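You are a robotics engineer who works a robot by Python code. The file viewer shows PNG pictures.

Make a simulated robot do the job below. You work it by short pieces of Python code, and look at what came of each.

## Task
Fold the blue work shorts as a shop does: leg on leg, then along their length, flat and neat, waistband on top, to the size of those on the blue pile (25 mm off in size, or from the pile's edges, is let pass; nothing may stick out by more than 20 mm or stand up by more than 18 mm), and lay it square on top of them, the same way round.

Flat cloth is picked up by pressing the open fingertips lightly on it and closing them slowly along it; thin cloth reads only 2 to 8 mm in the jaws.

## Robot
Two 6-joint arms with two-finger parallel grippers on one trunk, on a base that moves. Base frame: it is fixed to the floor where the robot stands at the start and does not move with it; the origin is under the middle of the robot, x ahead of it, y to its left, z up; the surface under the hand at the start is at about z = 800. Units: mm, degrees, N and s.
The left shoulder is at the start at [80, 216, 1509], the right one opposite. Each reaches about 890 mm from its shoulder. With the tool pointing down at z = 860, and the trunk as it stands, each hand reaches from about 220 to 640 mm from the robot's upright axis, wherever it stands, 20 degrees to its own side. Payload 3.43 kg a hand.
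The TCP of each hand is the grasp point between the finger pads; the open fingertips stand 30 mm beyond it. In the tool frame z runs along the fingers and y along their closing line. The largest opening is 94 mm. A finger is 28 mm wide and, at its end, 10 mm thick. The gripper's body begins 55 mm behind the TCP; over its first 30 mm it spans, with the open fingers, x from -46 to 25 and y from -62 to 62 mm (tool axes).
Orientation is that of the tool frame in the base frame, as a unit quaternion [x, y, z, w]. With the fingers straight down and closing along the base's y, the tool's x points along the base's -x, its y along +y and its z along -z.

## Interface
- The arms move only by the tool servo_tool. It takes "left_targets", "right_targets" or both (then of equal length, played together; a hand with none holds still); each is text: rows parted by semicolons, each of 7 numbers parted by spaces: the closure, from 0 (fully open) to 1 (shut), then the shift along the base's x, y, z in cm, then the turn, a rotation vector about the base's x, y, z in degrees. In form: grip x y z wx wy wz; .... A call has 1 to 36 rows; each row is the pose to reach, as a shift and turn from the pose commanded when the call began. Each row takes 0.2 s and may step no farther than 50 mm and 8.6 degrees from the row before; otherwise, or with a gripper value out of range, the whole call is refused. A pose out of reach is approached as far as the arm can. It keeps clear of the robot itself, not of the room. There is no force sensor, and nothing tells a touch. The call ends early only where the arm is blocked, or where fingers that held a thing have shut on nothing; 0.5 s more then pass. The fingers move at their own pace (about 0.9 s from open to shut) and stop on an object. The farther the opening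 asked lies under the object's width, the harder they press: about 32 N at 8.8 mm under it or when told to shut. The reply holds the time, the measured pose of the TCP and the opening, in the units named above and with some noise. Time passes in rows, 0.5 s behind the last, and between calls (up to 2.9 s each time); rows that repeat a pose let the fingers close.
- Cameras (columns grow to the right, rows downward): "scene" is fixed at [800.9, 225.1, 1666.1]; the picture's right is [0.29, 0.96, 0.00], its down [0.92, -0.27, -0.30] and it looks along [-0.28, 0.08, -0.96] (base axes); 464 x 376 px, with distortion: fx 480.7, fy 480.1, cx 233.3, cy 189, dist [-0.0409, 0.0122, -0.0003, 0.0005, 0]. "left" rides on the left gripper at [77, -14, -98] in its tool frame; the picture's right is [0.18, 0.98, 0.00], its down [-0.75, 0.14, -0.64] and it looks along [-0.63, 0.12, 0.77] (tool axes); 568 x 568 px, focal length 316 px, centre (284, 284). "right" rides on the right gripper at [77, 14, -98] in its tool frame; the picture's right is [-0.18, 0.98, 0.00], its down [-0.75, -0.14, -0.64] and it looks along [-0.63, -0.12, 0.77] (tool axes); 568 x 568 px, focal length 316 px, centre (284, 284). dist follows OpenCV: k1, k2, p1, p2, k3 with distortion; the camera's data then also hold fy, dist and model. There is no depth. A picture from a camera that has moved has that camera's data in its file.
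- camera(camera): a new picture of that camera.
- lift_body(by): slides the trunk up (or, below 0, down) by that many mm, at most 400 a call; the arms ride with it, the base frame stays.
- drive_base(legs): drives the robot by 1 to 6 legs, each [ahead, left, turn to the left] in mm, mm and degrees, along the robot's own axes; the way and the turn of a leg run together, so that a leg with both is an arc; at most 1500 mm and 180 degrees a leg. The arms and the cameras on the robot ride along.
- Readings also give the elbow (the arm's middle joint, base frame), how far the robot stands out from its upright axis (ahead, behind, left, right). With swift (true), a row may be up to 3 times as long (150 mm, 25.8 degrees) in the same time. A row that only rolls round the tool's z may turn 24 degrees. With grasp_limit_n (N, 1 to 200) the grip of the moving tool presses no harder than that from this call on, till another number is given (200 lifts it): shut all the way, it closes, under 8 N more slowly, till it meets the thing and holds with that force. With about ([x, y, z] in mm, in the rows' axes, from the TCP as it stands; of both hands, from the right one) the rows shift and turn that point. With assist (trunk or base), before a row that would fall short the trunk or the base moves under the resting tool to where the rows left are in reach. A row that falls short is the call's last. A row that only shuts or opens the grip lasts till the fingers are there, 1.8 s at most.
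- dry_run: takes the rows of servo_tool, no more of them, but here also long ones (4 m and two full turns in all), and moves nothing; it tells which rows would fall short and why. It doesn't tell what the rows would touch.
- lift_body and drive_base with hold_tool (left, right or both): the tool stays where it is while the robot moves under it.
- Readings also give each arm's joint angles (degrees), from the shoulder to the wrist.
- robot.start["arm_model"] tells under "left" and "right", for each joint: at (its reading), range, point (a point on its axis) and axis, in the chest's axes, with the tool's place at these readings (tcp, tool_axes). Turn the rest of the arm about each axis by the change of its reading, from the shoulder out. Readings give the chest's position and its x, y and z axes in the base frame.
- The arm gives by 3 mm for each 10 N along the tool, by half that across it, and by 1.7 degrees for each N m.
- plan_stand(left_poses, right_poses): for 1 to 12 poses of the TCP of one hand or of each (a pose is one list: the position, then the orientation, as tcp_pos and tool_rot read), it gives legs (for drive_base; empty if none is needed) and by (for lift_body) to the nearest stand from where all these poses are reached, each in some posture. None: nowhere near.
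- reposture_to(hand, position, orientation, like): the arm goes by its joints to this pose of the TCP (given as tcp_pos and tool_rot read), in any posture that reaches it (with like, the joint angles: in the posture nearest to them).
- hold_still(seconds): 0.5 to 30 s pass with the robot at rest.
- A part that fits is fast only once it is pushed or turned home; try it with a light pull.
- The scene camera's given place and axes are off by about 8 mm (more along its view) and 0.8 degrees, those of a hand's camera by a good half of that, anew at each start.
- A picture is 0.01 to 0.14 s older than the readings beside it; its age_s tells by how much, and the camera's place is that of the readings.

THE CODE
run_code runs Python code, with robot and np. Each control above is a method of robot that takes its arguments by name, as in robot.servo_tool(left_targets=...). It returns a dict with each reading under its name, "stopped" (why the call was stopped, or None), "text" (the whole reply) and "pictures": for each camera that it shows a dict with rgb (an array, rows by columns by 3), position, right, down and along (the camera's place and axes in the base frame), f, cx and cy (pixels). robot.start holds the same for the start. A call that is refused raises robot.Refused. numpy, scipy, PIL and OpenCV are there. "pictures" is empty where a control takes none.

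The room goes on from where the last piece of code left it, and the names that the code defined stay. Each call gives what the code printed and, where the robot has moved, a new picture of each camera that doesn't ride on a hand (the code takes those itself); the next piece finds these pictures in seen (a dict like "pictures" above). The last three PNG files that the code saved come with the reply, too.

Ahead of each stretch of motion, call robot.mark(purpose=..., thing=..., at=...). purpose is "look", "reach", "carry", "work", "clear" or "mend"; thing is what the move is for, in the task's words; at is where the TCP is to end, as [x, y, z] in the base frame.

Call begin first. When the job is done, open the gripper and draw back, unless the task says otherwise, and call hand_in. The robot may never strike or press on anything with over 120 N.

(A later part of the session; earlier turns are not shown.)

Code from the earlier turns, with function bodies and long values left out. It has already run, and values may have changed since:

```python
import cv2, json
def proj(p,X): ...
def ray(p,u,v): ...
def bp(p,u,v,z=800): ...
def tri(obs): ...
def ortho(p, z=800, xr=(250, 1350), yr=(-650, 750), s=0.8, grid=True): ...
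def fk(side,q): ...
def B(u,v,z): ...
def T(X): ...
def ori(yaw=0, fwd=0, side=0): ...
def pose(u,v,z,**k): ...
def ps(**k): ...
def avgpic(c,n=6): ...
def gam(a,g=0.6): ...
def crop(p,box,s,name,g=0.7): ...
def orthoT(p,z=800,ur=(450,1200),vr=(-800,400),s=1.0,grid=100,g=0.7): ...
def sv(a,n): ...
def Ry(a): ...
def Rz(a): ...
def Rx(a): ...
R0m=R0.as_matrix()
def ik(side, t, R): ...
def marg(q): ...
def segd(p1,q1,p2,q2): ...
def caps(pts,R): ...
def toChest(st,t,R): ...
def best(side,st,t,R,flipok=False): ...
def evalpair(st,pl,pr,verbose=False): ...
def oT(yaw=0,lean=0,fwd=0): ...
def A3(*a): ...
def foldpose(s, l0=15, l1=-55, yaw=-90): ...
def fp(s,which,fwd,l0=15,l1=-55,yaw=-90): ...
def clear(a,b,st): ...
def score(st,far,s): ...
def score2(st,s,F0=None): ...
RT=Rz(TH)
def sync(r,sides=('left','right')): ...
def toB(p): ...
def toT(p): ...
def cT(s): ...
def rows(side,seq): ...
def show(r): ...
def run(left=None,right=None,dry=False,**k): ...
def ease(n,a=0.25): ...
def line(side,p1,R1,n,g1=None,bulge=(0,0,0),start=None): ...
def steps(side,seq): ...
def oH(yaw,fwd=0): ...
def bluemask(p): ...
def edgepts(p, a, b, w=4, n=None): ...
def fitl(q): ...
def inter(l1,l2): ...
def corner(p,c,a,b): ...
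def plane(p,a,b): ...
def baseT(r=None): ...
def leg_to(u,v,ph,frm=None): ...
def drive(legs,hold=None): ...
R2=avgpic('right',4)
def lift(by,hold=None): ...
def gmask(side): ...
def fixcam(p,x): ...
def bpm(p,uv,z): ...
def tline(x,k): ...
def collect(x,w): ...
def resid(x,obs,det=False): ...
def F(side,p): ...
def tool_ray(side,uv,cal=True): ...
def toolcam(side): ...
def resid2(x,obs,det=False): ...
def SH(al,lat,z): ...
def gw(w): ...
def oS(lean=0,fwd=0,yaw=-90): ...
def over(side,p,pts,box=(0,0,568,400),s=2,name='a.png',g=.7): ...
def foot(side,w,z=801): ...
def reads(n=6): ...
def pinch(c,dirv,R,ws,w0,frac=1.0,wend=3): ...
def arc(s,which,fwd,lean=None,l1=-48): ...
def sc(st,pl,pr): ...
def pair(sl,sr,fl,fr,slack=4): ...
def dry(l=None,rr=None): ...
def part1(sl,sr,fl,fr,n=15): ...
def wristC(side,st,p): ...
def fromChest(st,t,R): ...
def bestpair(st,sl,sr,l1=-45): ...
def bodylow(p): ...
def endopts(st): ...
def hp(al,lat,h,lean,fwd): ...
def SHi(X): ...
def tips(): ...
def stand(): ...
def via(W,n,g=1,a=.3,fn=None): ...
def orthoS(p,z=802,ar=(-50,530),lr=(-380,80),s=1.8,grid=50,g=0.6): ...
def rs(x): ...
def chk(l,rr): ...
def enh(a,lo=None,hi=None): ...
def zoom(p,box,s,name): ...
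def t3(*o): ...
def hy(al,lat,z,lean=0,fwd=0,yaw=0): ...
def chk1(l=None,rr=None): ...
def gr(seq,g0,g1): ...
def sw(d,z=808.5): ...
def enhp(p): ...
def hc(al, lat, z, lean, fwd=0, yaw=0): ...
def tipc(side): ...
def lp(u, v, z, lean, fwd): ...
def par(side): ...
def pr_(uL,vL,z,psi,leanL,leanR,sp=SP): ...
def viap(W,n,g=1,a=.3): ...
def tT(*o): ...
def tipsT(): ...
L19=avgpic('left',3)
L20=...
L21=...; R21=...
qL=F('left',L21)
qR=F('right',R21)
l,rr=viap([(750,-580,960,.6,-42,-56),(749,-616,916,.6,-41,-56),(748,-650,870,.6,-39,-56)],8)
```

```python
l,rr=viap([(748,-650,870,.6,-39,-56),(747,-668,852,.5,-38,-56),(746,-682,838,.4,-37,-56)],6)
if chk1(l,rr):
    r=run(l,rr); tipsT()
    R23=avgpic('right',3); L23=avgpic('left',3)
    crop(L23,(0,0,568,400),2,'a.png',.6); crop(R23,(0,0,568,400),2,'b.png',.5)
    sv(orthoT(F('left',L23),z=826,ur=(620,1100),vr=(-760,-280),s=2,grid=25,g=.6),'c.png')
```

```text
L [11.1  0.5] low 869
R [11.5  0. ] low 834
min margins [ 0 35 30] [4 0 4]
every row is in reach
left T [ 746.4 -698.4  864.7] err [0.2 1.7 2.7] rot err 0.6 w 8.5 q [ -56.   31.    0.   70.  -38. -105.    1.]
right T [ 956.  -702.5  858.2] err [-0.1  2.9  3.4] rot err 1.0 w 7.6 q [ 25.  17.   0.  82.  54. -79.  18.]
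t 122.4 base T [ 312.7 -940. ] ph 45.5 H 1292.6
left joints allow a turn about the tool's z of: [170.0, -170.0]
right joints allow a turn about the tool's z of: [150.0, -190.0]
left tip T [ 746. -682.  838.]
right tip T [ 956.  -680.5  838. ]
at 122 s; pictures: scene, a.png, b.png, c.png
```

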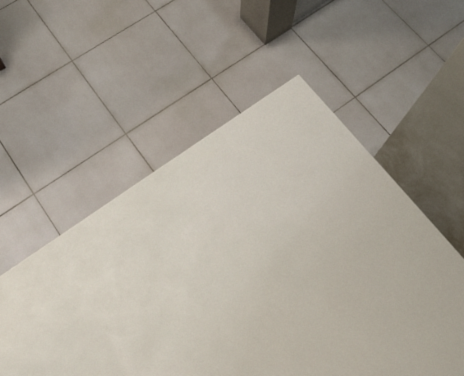

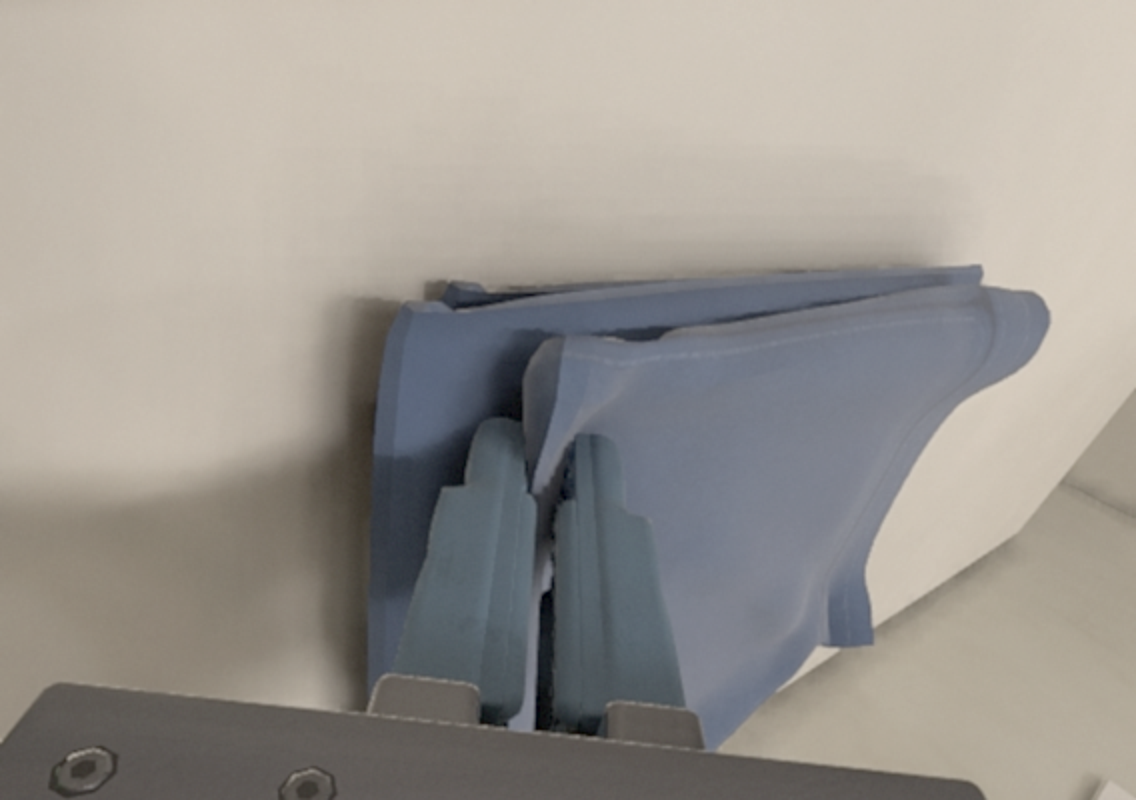

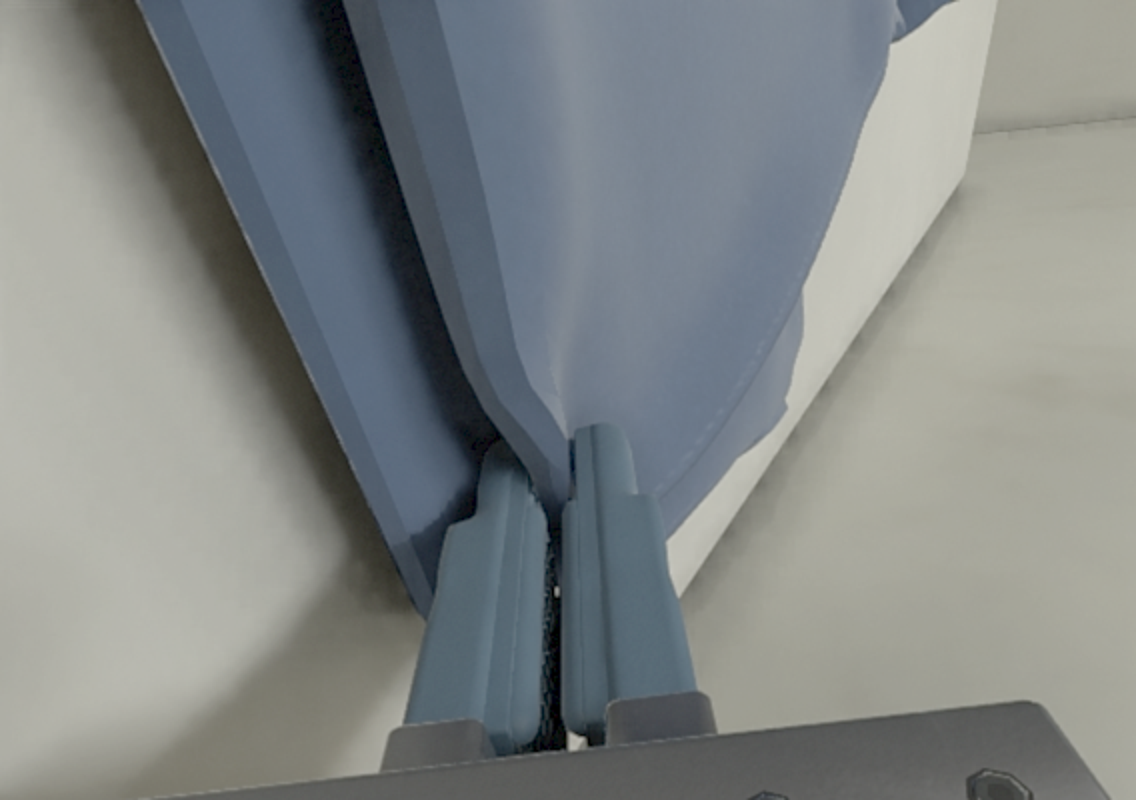

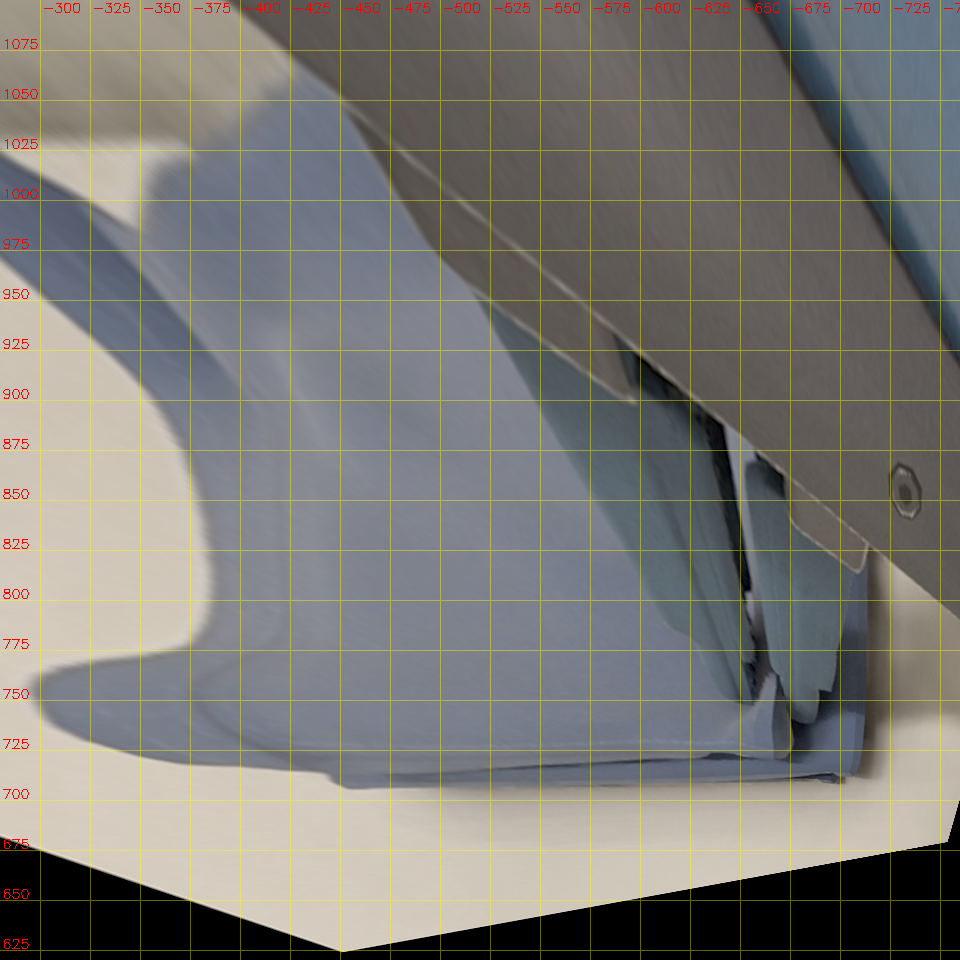

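```python
def lq(u,v,z,lean,fwd=0,yaw=0.4):
    R=Rz(np.radians(yaw))@Rx(-np.radians(lean))@Ry(-np.radians(fwd))@R0m; return (A3(u,v,z)-30*R[:,2],R)
l=[(lq(746,-681,843,-37),1)]; rr=[(lq(956,-679,844,-56),1)]
for w,f in((16,.45),(24,.85),(30,1),(30,1)):
    l.append((lq(746,-681+6*f,843+7*f,-36.5),gw(w))); rr.append((lq(956,-679+5*f,844+11*f,-56),gw(w)))
l+=via([(746,-675,850,-36.5,0),(746,-712,851,-26,0),(746,-742,858,-17,3),(735,-735,920,-17,12),(715,-690,975,-22,22)],13,g=gw(30),fn=lq,a=.2)
rr+=via([(956,-674,855,-56,0),(956,-712,855,-55,0),(956,-745,864,-52,0),(955,-750,925,-46,3),(945,-715,990,-40,8)],13,g=gw(30),fn=lq,a=.2)
if chk1(l,rr):
    robot.mark(purpose='clear',thing='folded blue work shorts on the pile',at=[float(x) for x in RT@l[-1][0][0]])
    r=run(l,rr); tipsT()
    R24=avgpic('right',5); L24=avgpic('left',5)
    zoom(L24,(0,0,568,400),2,'a.png'); zoom(R24,(0,0,568,400),2,'b.png')
    sv(orthoT(F('left',enhp(L24)),z=838,ur=(660,1080),vr=(-780,-360),s=2.4,grid=25,g=1),'c.png')
```

```text
L [28.4  4.2] low 874
R [29.1  3. ] low 840
min margins [ 0  9 31] [ 0 17  0]
every row is in reach
left T [ 703.6 -700.3 1000.2] err [-0.2  0.2 -0.6] rot err 0.2 w 29.8 q [ -51.   22.    0.  116.  -25. -114.  -13.]
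right T [ 941.  -734.3 1012.6] err [ 0.1 -0.2 -0.2] rot err 0.3 w 29.5 q [  22.   22.    0.  113.   33. -105.   44.]
t 126.5 base T [ 312.7 -940.3] ph 45.4 H 1292.5
left joints allow a turn about the tool's z of: [160.0, -180.0]
right joints allow a turn about the tool's z of: [120.0, -210.0]
left tip T [ 715. -690.  975.]
right tip T [ 945. -715.  990.]
at 126 s; pictures: scene, a.png, b.png, c.png
```

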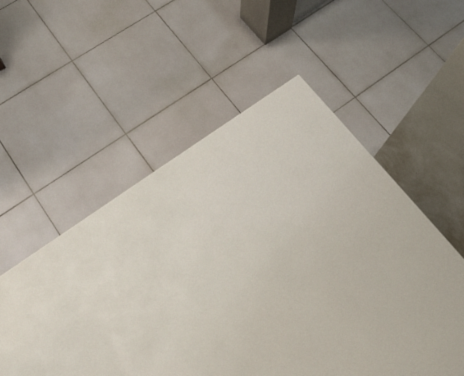

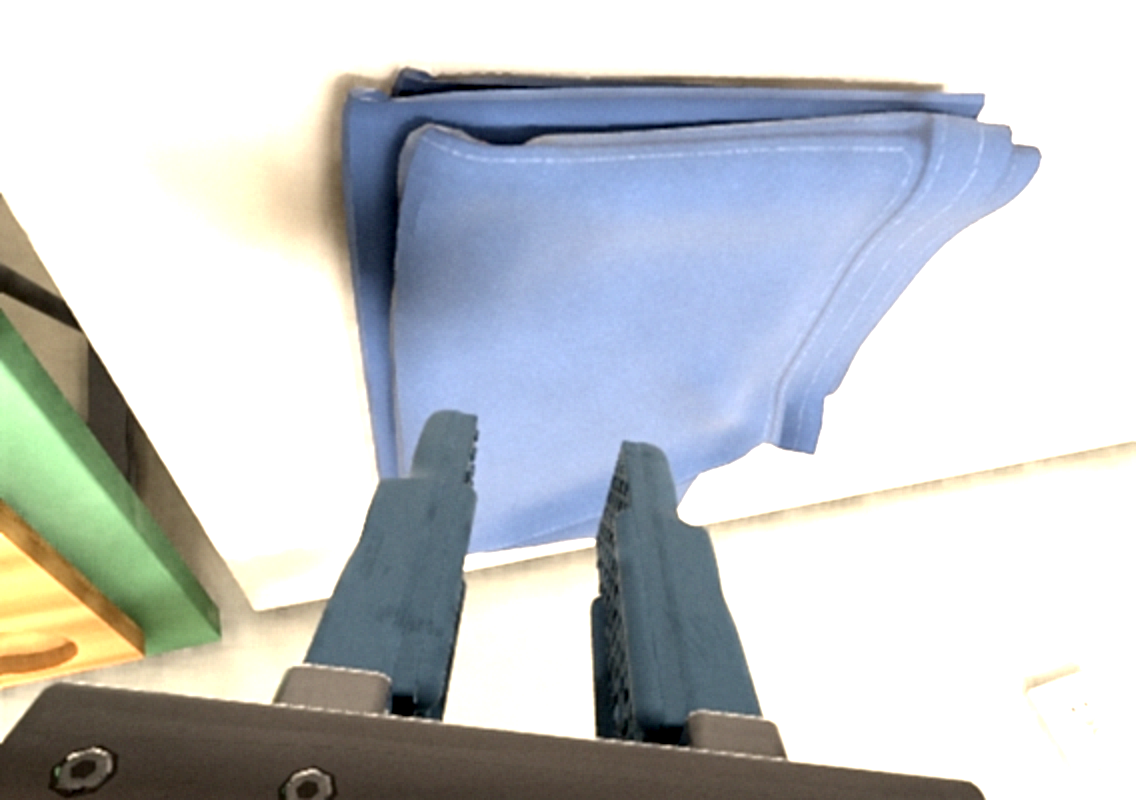

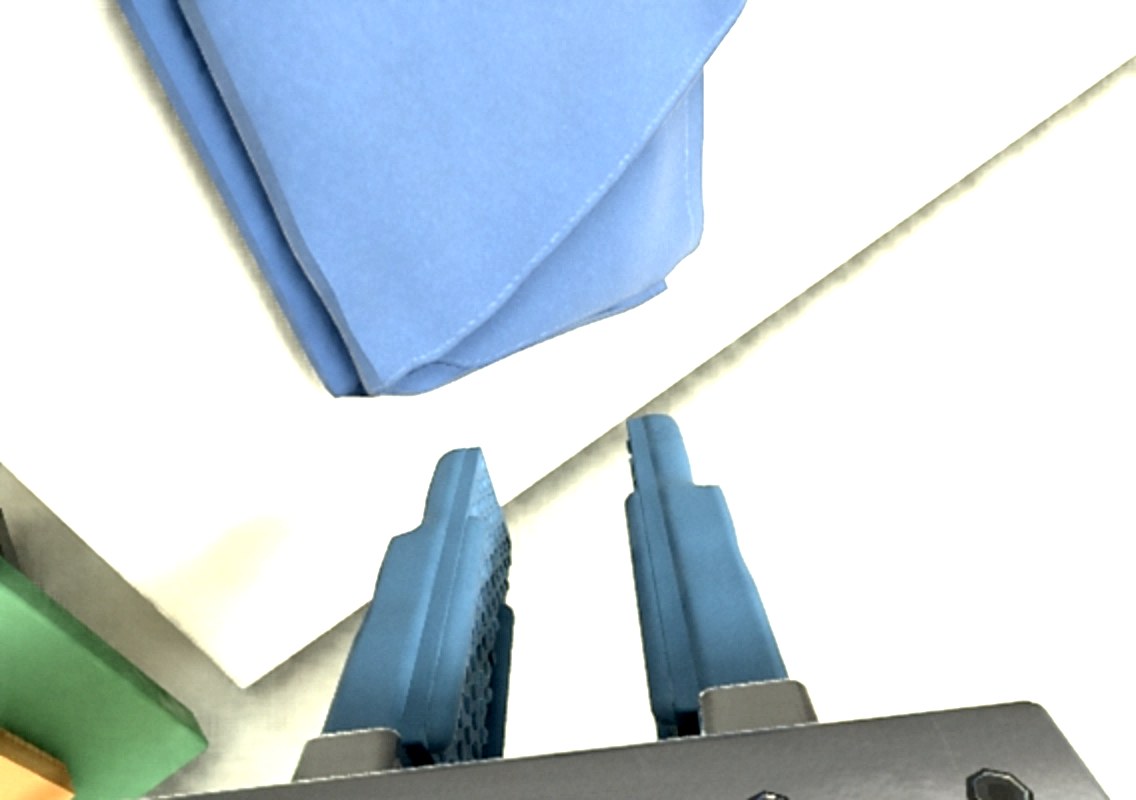

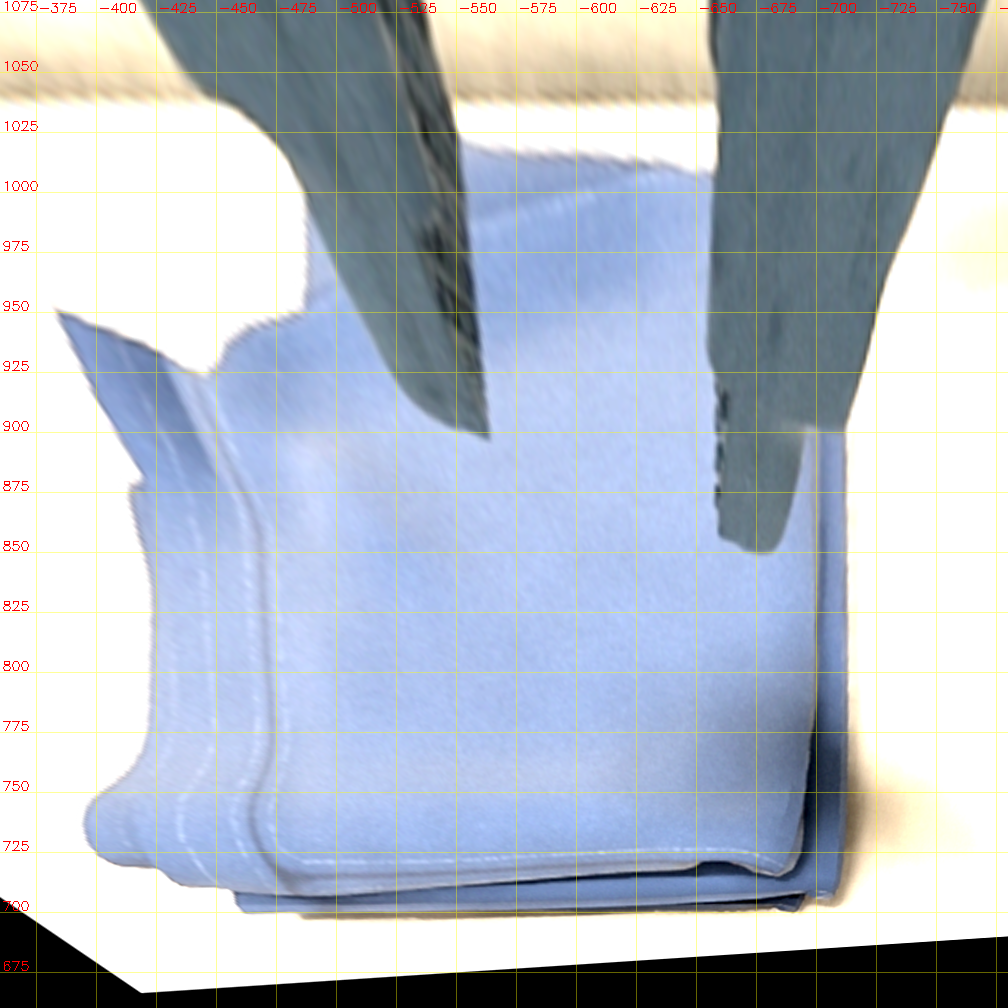

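```python
print('tab tip',tT(('left',L23,873/2,643/2),('left',L24,816/2,453/2)))
print('loop tip',tT(('left',L23,1048/2,315/2),('left',L24,1040/2,157/2)))
print('pile corner',tT(('left',L23,982/2,266/2),('left',L24,984/2,95/2)))
print('pile fold corner',tT(('left',L23,403/2,303/2),('left',L24,350/2,91/2)))
print('lower pile corner',tT(('left',L23,450/2,283/2),('left',L24,405/2,69/2)))
print('hem corner',tT(('right',R23,787/2,410/2),('right',R24,700/2,243/2)))
print(T(F('left',L24)['position']),T(F('right',R24)['position']))
zoom(L24,(330,20,560,270),4,'a.png'); zoom(L23,(360,110,560,360),4,'b.png'); sv(orthoT(F('right',enhp(R24)),z=835,ur=(850,1080),vr=(-760,-440),s=3,grid=25,g=1),'c.png')
```

```text
tab tip (array([ 889.4, -441.5,  874.3]), [array([-0. ,  0.2]), array([ 0.1, -0.1])])
loop tip (array([ 717.9, -418.3,  849.1]), [array([ 0. , -0.8]), array([-0.3,  0.8])])
pile corner (array([ 707.2, -442.1,  822.5]), [array([-0.,  0.]), array([ 0., -0.])])
pile fold corner (array([ 713.1, -705.6,  824.5]), [array([0.5, 1.2]), array([-0.3, -0.8])])
lower pile corner (array([ 715.9, -684.9,  805.5]), [array([-0., -0.]), array([0., 0.])])
hem corner (array([1017.7, -496.6,  837.5]), [array([  2.8, -13.9]), array([-3.3, 11.9])])
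[ 598.9 -730.4 1050.1] [ 855.8 -776.7 1082.5]
at 126 s; pictures: a.png, b.png, c.png
```

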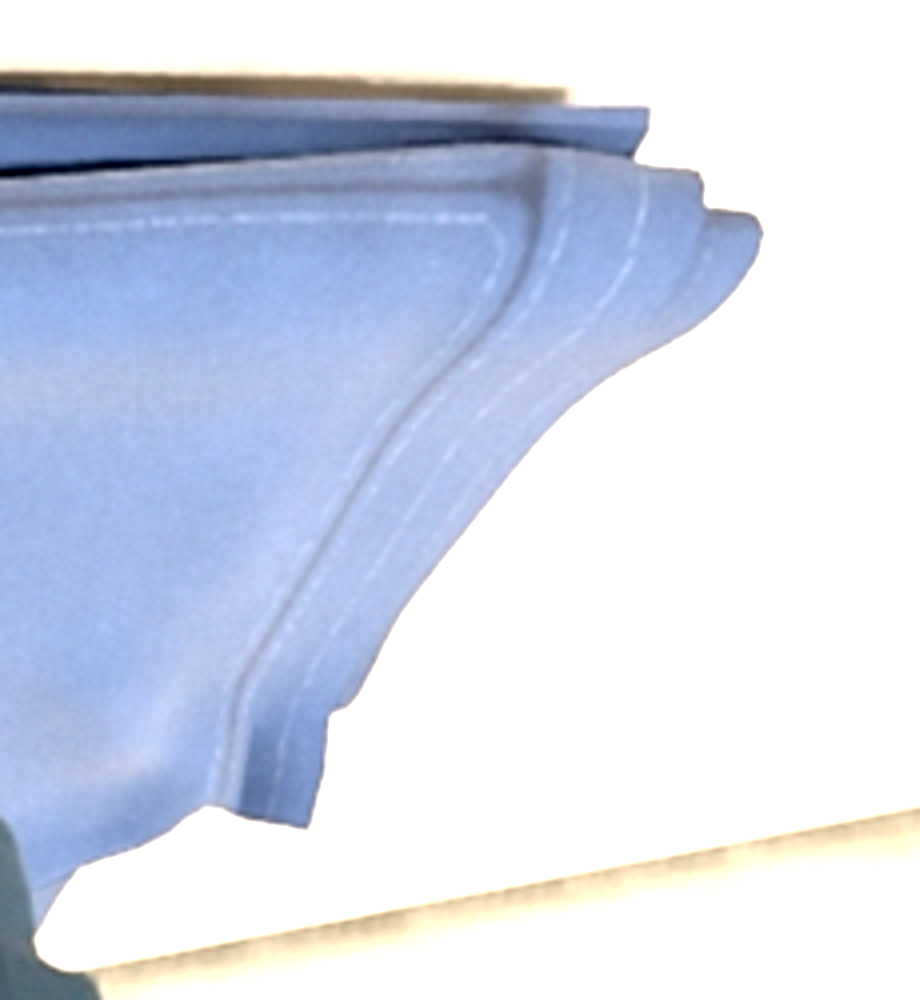

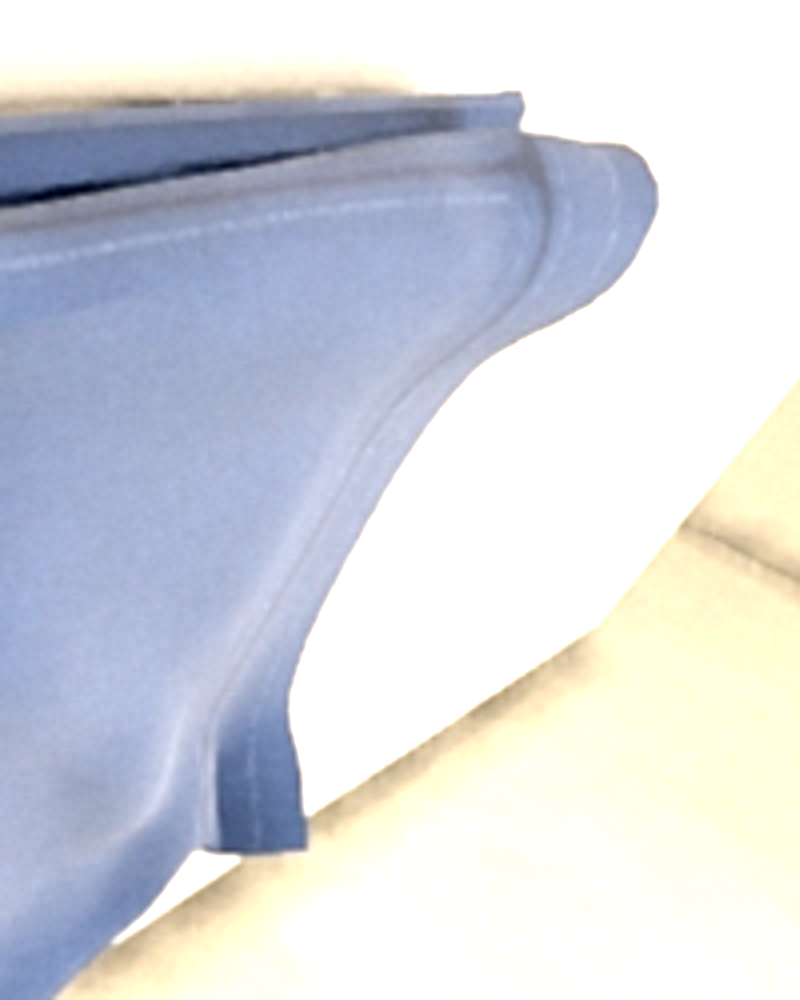

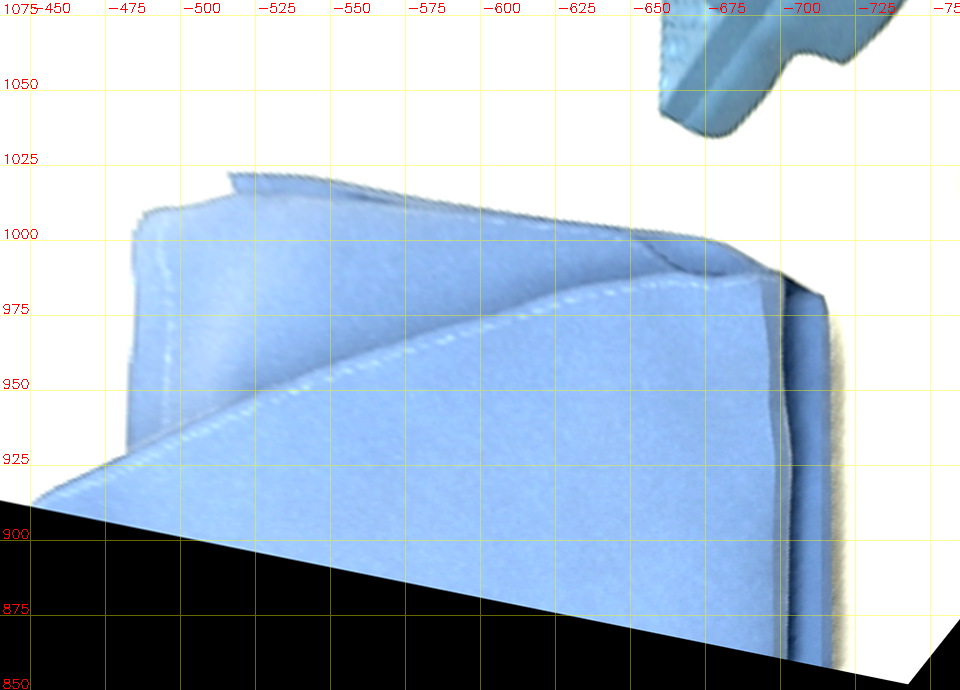

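```python
def lc(u,v,z,lean,fwd=0,yaw=0.4,w=0):
    # pose by the low outer edge of the right-hand finger (closing along v)
    R=Rz(np.radians(yaw))@Rx(-np.radians(lean))@Ry(-np.radians(fwd))@R0m; return (A3(u,v,z)-30*R[:,2]+(10+w/2)*R[:,1],R)
def edgeT(side):
    p,R=cT(side); return p+30*R[:,2]-10*R[:,1]
print(cT('left')[1][:,1])
el,er=edgeT('left'),edgeT('right')
l=via([(*el,-22,22),(742,-690,915,-22,12),(760,-685,865,-22,1),(760,-684,848,-22,0)],9,fn=lc); rr=via([(*er,-40,8),(948,-700,920,-42,4),(950,-689,865,-43,0),(950,-688,848,-43,0)],9,fn=lc)
gs=[gw(w) for w in(30,24,16,0,0,0,0,0,0)]
l=[(p,g) for (p,_),g in zip(l,gs)]; rr=[(p,g) for (p,_),g in zip(rr,gs)]
for z in(843,840.5): l.append((lc(760,-684,z,-22),1)); rr.append((lc(950,-688,z,-43),1))
if chk1(l,rr):
    robot.mark(purpose='mend',thing='folded blue work shorts: draw them square with the pile',at=[float(x) for x in RT@lc(760,-699,840,-22)[0]])
    r=run(l,rr)
    R25=avgpic('right',4); L25=avgpic('left',4)
    crop(L25,(0,0,568,400),2,'a.png',.6); crop(R25,(0,0,568,400),2,'b.png',.5)
```

```text
[-0.   0.9  0.4]
L [30.5  5.7] low 900
R [31.5  2.3] low 867
min margins [ 1 10 36] [0 0 6]
every row is in reach
left T [ 760.2 -685.9  873.9] err [0.2 0.1 1.8] rot err 0.3 w 0.0 q [ -49.   33.    0.   73.  -23. -107.   -3.]
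right T [ 950.  -701.4  869.2] err [-0.1 -0.2 -0.1] rot err 0.1 w 0.0 q [ 21.  19.   0.  88.  39. -87.  29.]
t 129.5 base T [ 312.7 -940.2] ph 45.4 H 1292.5
left joints allow a turn about the tool's z of: [170.0, -170.0]
right joints allow a turn about the tool's z of: [140.0, -200.0]
at 130 s; pictures: scene, a.png, b.png
```

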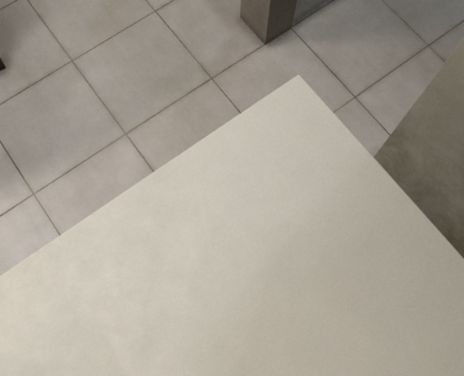

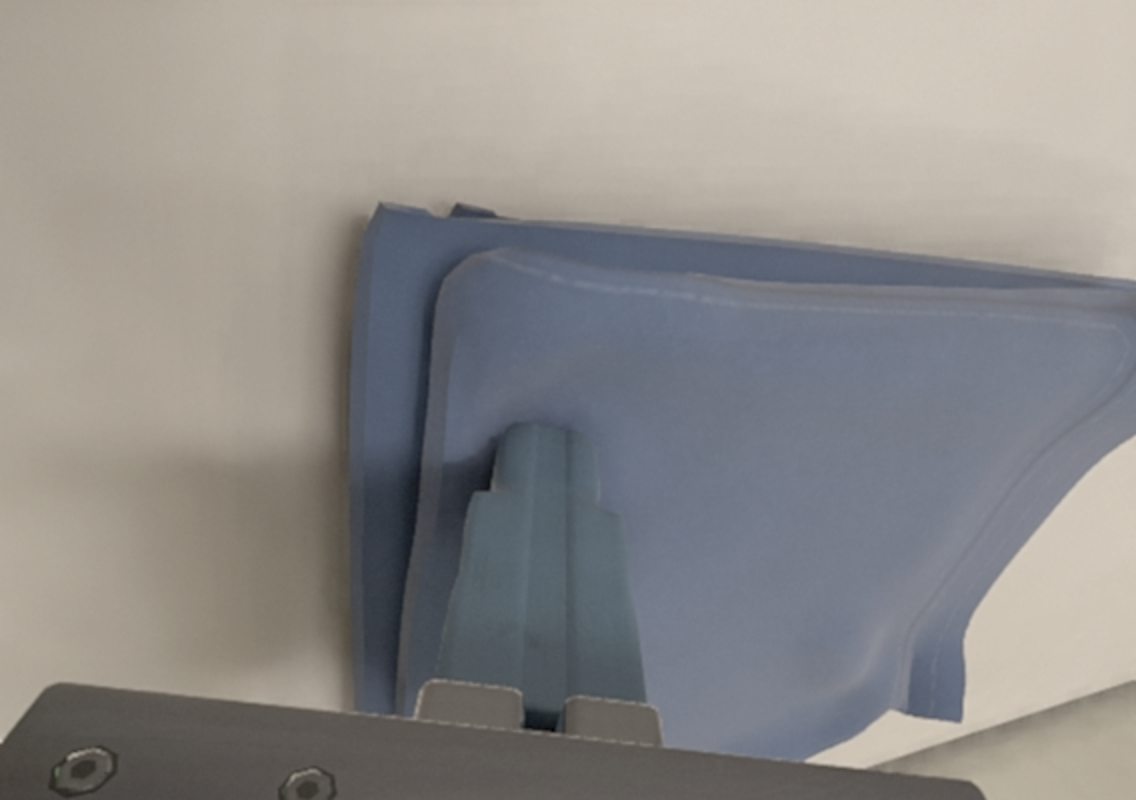

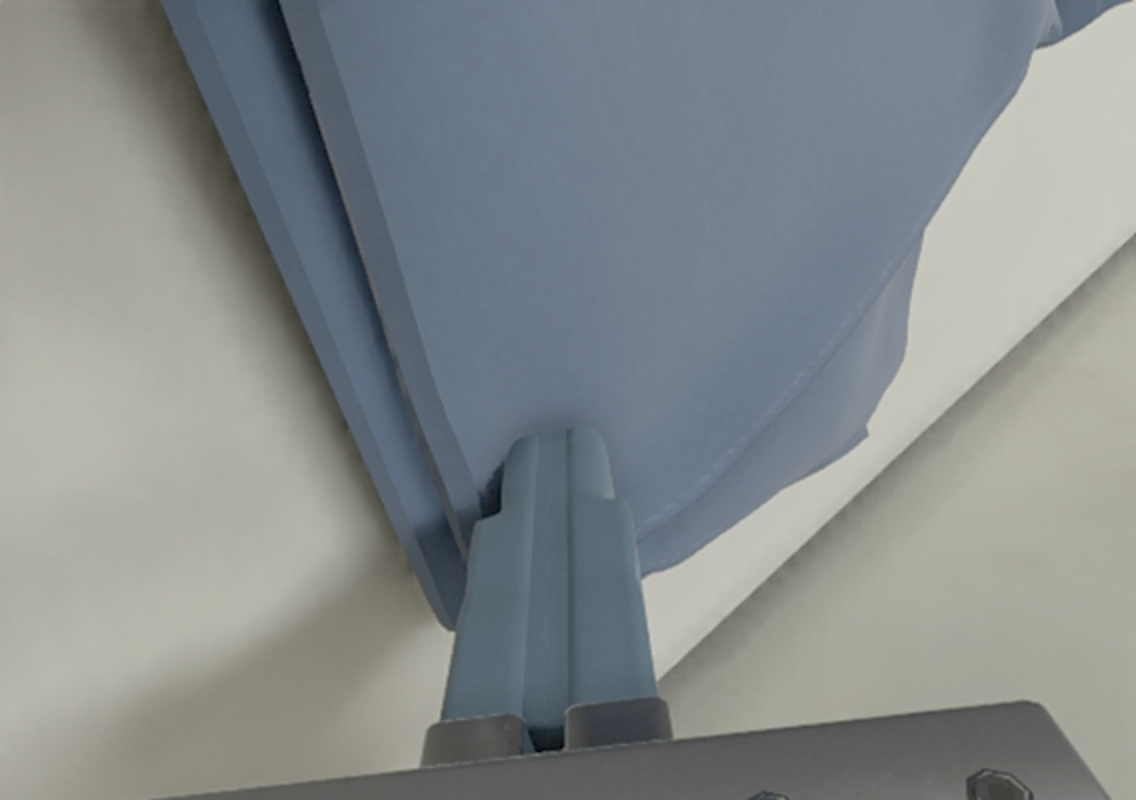

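```python
l=via([(760,-684,841.3,-22),(760,-692,841.3,-22)],4,fn=lc); rr=via([(950,-688,839.6,-43),(950,-696,839.6,-43)],4,fn=lc)
l=[(lc(760,-684,841.3,-22),1)]+l; rr=[(lc(950,-688,839.6,-43),1)]+rr
if chk1(l,rr):
    r=run(l,rr)
    R26=avgpic('right',4); L26=avgpic('left',4)
    def pairview(side,pa,pb,z,ur,vr,s,name):
        A_=orthoT(F(side,pa),z=z,ur=ur,vr=vr,s=s,grid=25,g=.55); B_=orthoT(F(side,pb),z=z,ur=ur,vr=vr,s=s,grid=25,g=.55); sv(np.vstack([A_,B_]),name)
    pairview('left',L25,L26,824,(690,830),(-740,-400),3,'a.png'); pairview('right',R25,R26,838,(900,1060),(-740,-400),3,'b.png')
    for nm,s,pa,pb,uv,z in(('pile corner','left',L25,L26,(190,101),824),('tab','left',L25,L26,(481,360),874),('hem tip','right',R25,R26,(434,217),836),('hem corner','right',R25,R26,(452,177),840),('waist notch','right',R25,R26,(519,24),850),('my near corner','left',L25,L26,(243,126),846)):
        ga=cv2.cvtColor(pa['rgb'],cv2.COLOR_RGB2GRAY); gb=cv2.cvtColor(pb['rgb'],cv2.COLOR_RGB2GRAY)
        X0=bpm(F(s,pa),uv,z)[0]; g0=proj(F(s,pb),RT@(X0+A3(0,-4,0))).astype(np.float32).reshape(1,1,2)
        p1,ok_,_=cv2.calcOpticalFlowPyrLK(ga,gb,np.array(uv,np.float32).reshape(1,1,2),g0,winSize=(15,15),maxLevel=1,flags=cv2.OPTFLOW_USE_INITIAL_FLOW)
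        print(nm,X0,bpm(F(s,pb),p1[0,0],z)[0]-X0)
```

```text
L [2.8 0. ] low 901
R [2.8 0. ] low 866
min margins [ 6 27 38] [2 2 0]
every row is in reach
left T [ 760.1 -694.2  873. ] err [ 0.  -0.3  0.1] rot err 0.2 w 0.0 q [ -50.   33.    0.   73.  -23. -107.   -2.]
right T [ 951.3 -709.1  867.5] err [ 1.2  0.1 -0.9] rot err 0.1 w 0.0 q [ 22.  19.   0.  88.  39. -88.  28.]
t 130.9 base T [ 312.7 -940.3] ph 45.4 H 1292.5
left joints allow a turn about the tool's z of: [170.0, -170.0]
right joints allow a turn about the tool's z of: [140.0, -200.0]
pile corner [ 713.4 -705.5  824. ] [-0.2  0.2  0. ]
tab [ 893.1 -439.1  874. ] [ 1.2 -2.8  0. ]
hem tip [1029.  -505.2  836. ] [0.2 1.3 0. ]
hem corner [ 998.  -490.6  840. ] [-0.1  0.3  0. ]
waist notch [ 905.8 -444.8  850. ] [-0.6 -5.5  0. ]
my near corner [ 714.2 -691.9  846. ] [-0.5 -2.2  0. ]
at 131 s; pictures: scene, a.png, b.png
```

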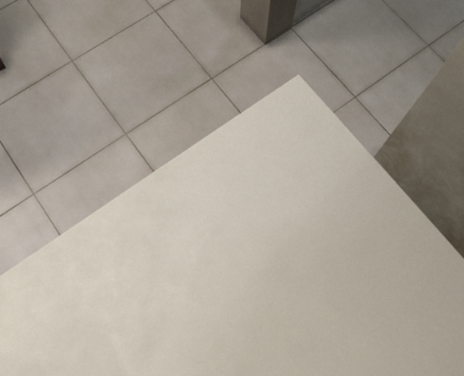

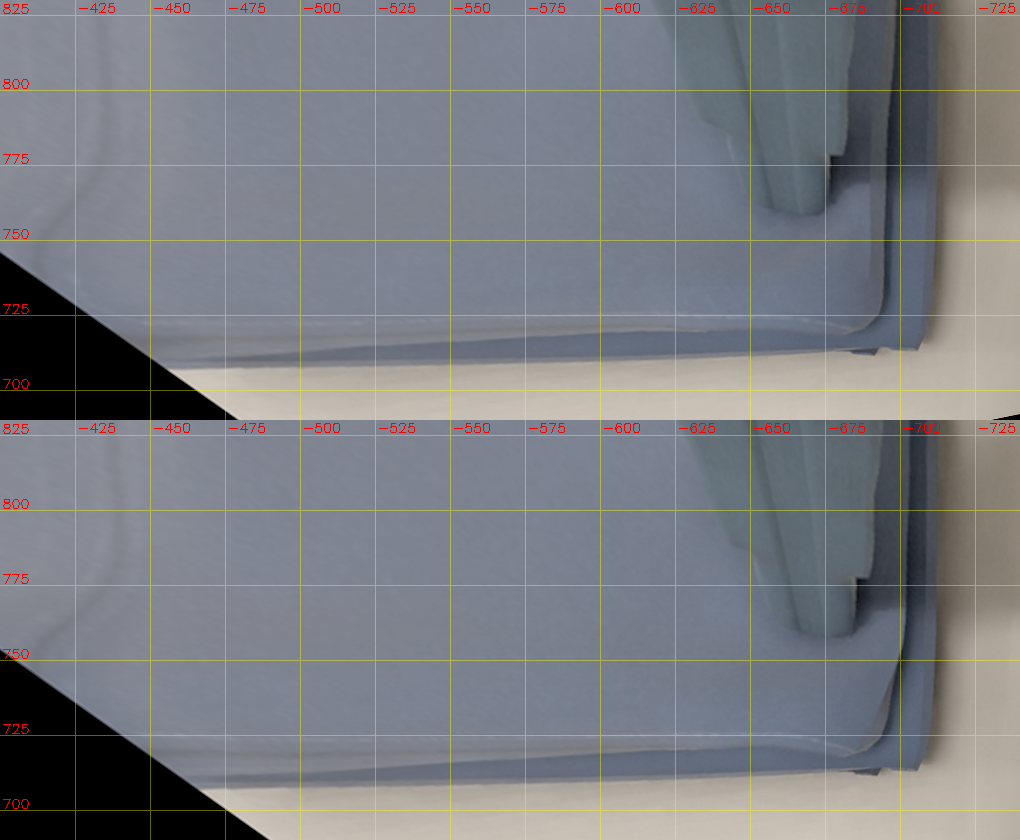

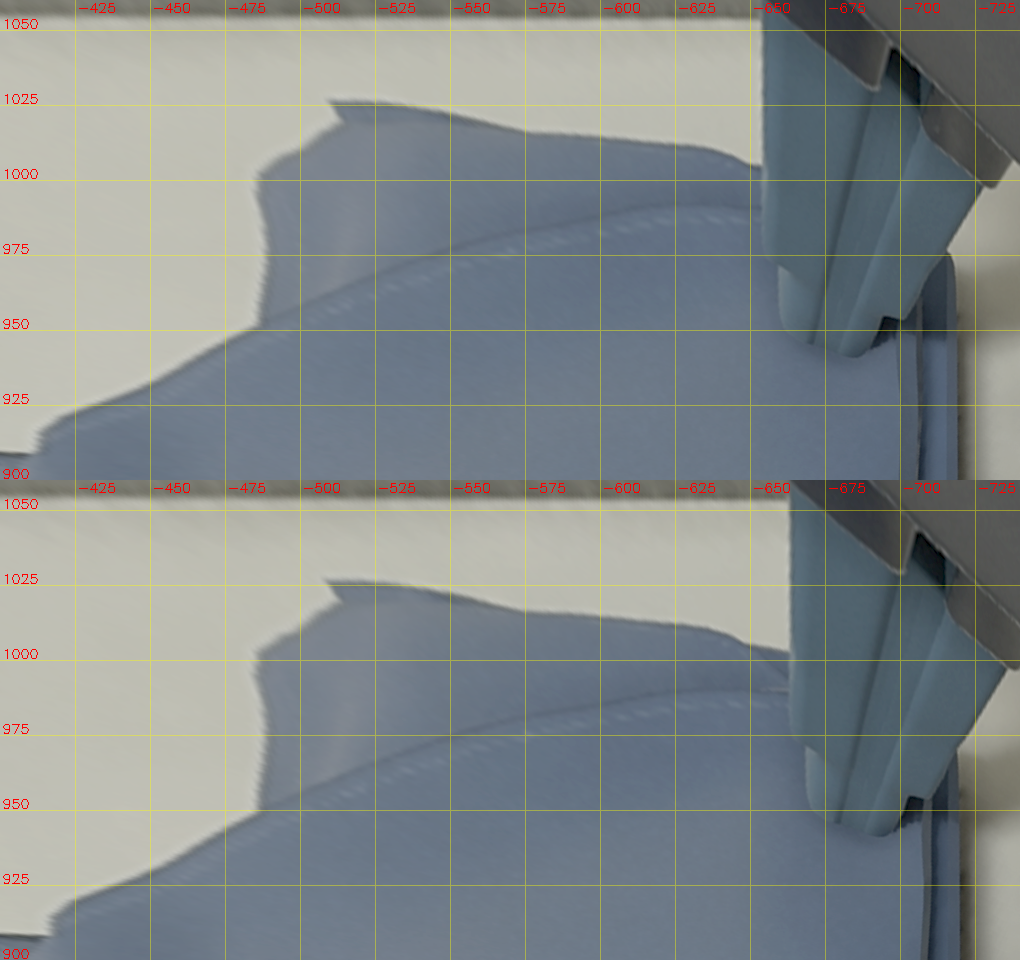

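```python
l=[(lc(760,-692,839.5,-22),1),(lc(760,-692,838.3,-22),1)]+via([(760,-692,838.3,-22),(760,-700,838.0,-22)],4,fn=lc)
rr=[(lc(950,-696,837,-43),1),(lc(950,-696,835.6,-43),1)]+via([(950,-696,835.6,-43),(950,-703,835.3,-43)],4,fn=lc)
if chk1(l,rr):
    r=run(l,rr)
    R27=avgpic('right',4); L27=avgpic('left',4)
    pairview('left',L26,L27,824,(690,830),(-740,-400),3,'a.png'); pairview('right',R26,R27,838,(900,1060),(-740,-400),3,'b.png')
    def track(s,pa,pb,X0,dv=-4):
        ga=cv2.cvtColor(pa['rgb'],cv2.COLOR_RGB2GRAY); gb=cv2.cvtColor(pb['rgb'],cv2.COLOR_RGB2GRAY)
        uv=proj(F(s,pa),RT@X0).astype(np.float32).reshape(1,1,2); g0=proj(F(s,pb),RT@(X0+A3(0,dv,0))).astype(np.float32).reshape(1,1,2)
        p1,ok_,_=cv2.calcOpticalFlowPyrLK(ga,gb,uv,g0,winSize=(15,15),maxLevel=1,flags=cv2.OPTFLOW_USE_INITIAL_FLOW)
        return bpm(F(s,pb),p1[0,0],X0[2])[0]-X0
    for nm,s,X in(('pile corner','left',A3(713.2,-705.3,824)),('tab','left',A3(894.3,-442,874)),('hem tip','right',A3(1029,-504,836)),('hem corner','right',A3(998,-490.3,840)),('waist notch','right',A3(905,-450,850)),('near corner','left',A3(713.7,-694,846))):
        print(nm,track(s,{'left':L26,'right':R26}[s],{'left':L27,'right':R27}[s],X))
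    crop(L27,(0,0,568,400),2,'c.png',.6)
```

```text
L [2.8 0. ] low 897
R [2.6 0. ] low 862
min margins [ 5 27 38] [4 0 0]
every row is in reach
left T [ 760.2 -701.8  869. ] err [ 0.2  0.1 -0.6] rot err 0.2 w 0.0 q [ -50.   33.    0.   72.  -23. -106.   -1.]
right T [ 951.  -716.   862.9] err [ 0.9  0.2 -1.2] rot err 0.1 w 0.0 q [ 23.  18.   0.  88.  39. -88.  27.]
t 132.4 base T [ 312.7 -940.2] ph 45.4 H 1292.5
left joints allow a turn about the tool's z of: [170.0, -170.0]
right joints allow a turn about the tool's z of: [140.0, -200.0]
pile corner [0.2 0.  0. ]
tab [ 1.6 -7.2  0. ]
hem tip [0.8 1.5 0. ]
hem corner [-0.2 -0.2  0. ]
waist notch [ 3.9 -4.   0. ]
near corner [ 1.9 -3.3  0. ]
at 132 s; pictures: scene, a.png, b.png, c.png
```

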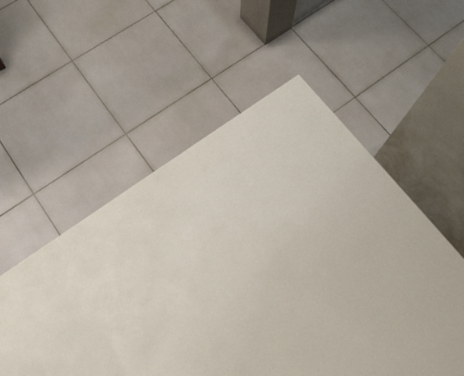

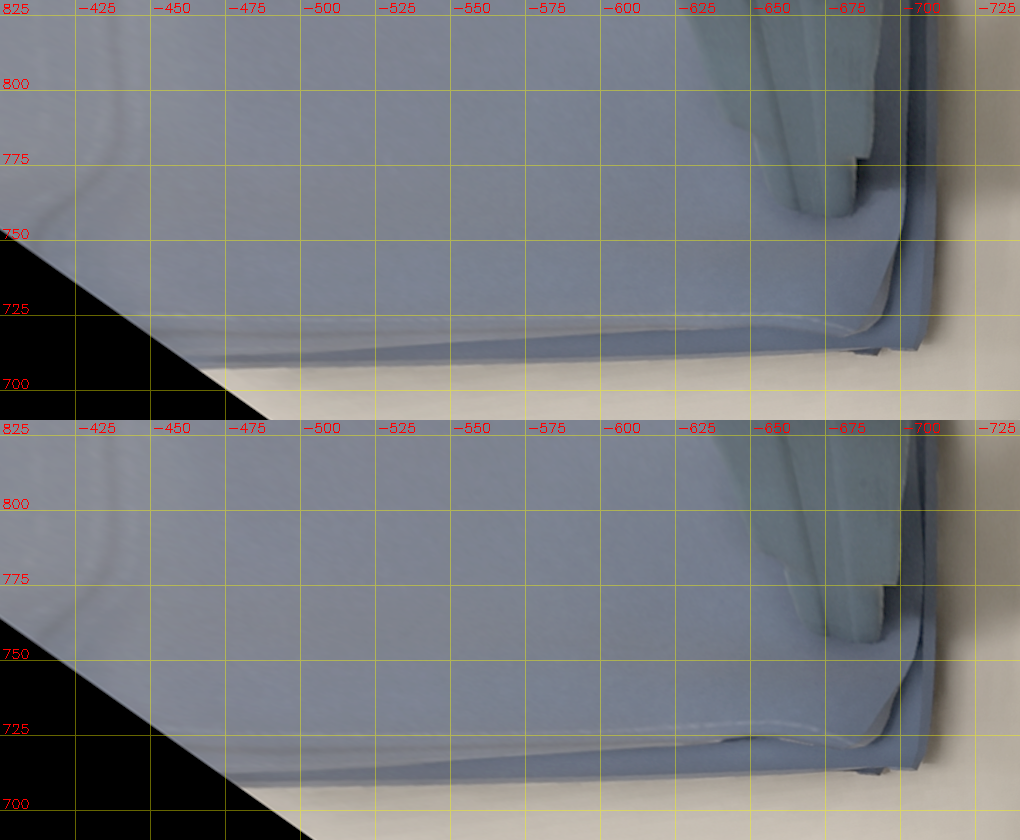

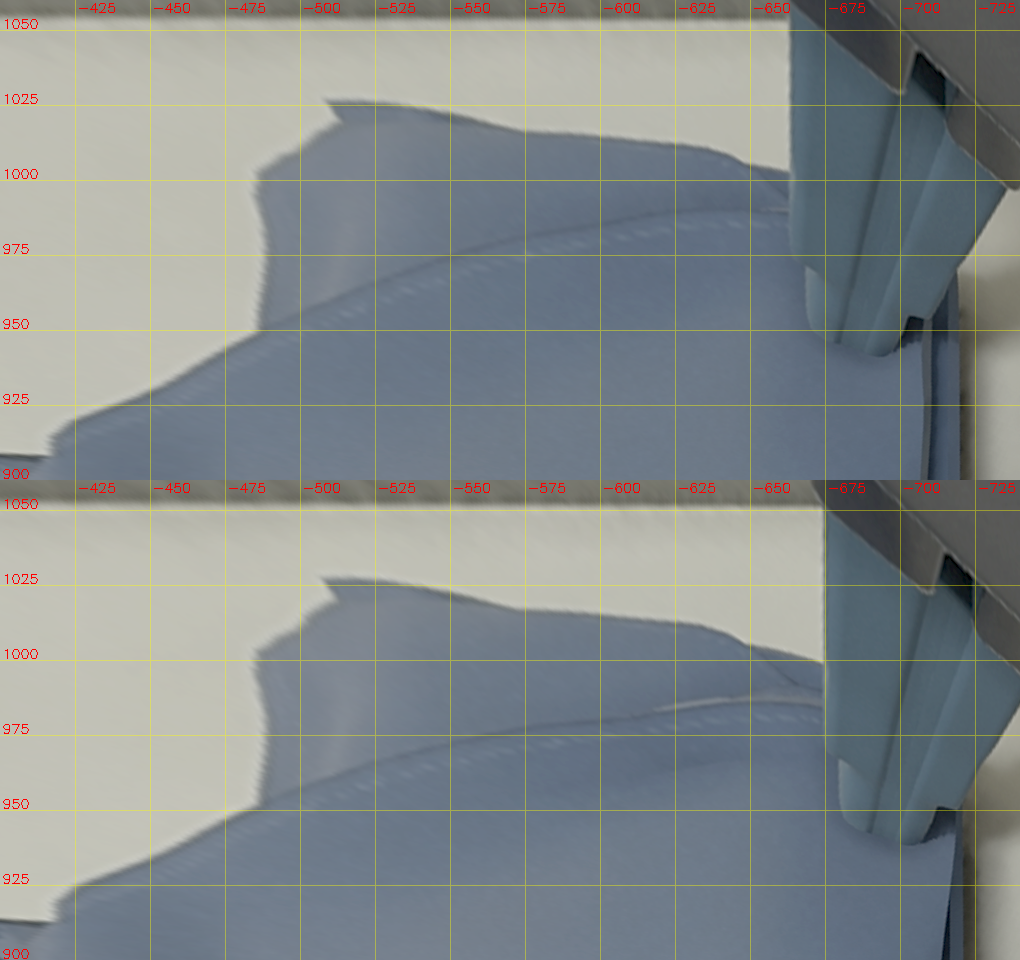

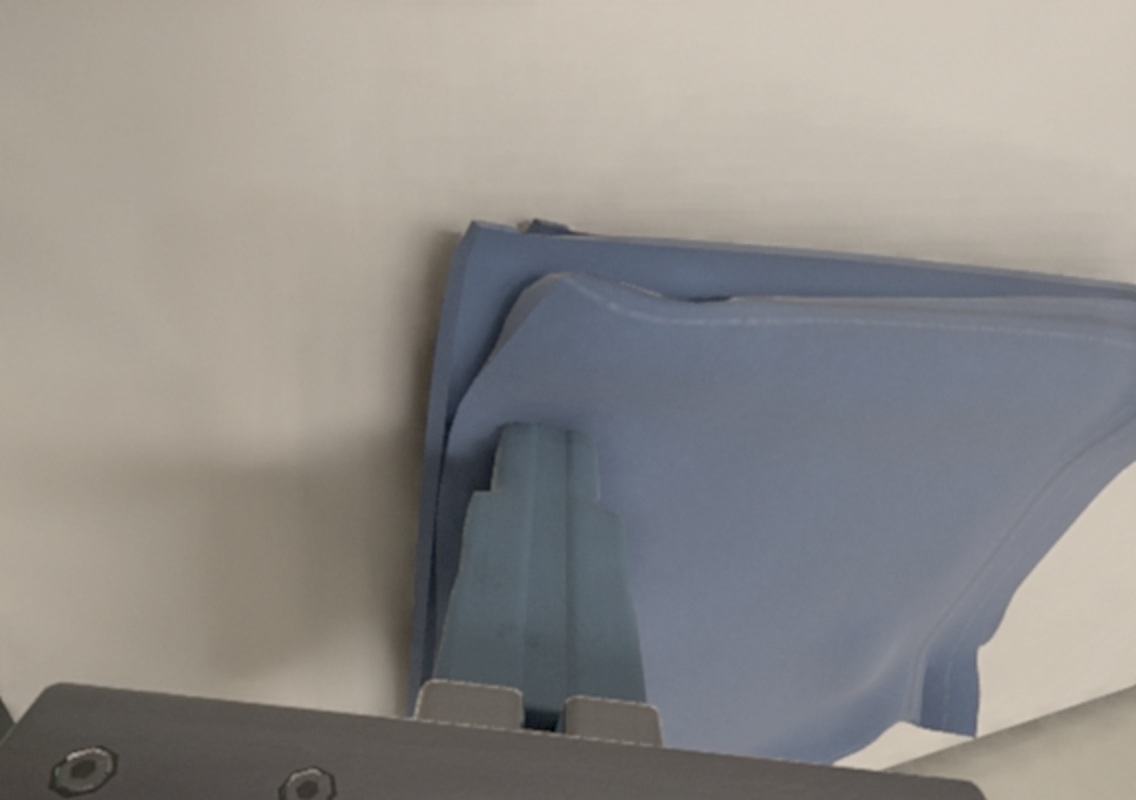

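```python
l=via([(760,-700,838,-22),(761,-697,854,-22),(763,-668,856,-20),(765,-658,847,-20)],7,fn=lc)+[(lc(765,-658,z,-20),1) for z in(841.5,839)]
rr=via([(950,-703,835.3,-43),(948,-700,853,-43),(942,-670,856,-42),(938,-660,846,-42)],7,fn=lc)+[(lc(938,-660,z,-42),1) for z in(840,837.5)]
if chk1(l,rr):
    r=run(l,rr)
    R28=avgpic('right',4); L28=avgpic('left',4)
    crop(L28,(0,0,568,400),2,'a.png',.6); crop(R28,(0,0,568,400),2,'b.png',.5)
```

```text
L [20.   1.4] low 900
R [20.7  0.7] low 865
min margins [ 5 25 23] [0 1 5]
every row is in reach
left T [ 764.8 -659.8  872. ] err [-0.2 -1.   1.4] rot err 0.3 w 0.0 q [ -45.   34.    0.   72.  -21. -105.   -5.]
right T [ 938.8 -673.5  868.9] err [ 0.7 -0.8  2.4] rot err 0.5 w 0.0 q [ 17.  20.   0.  87.  37. -85.  32.]
t 134.5 base T [ 312.7 -940.3] ph 45.4 H 1292.7
left joints allow a turn about the tool's z of: [160.0, -170.0]
right joints allow a turn about the tool's z of: [140.0, -200.0]
at 135 s; pictures: scene, a.png, b.png
```

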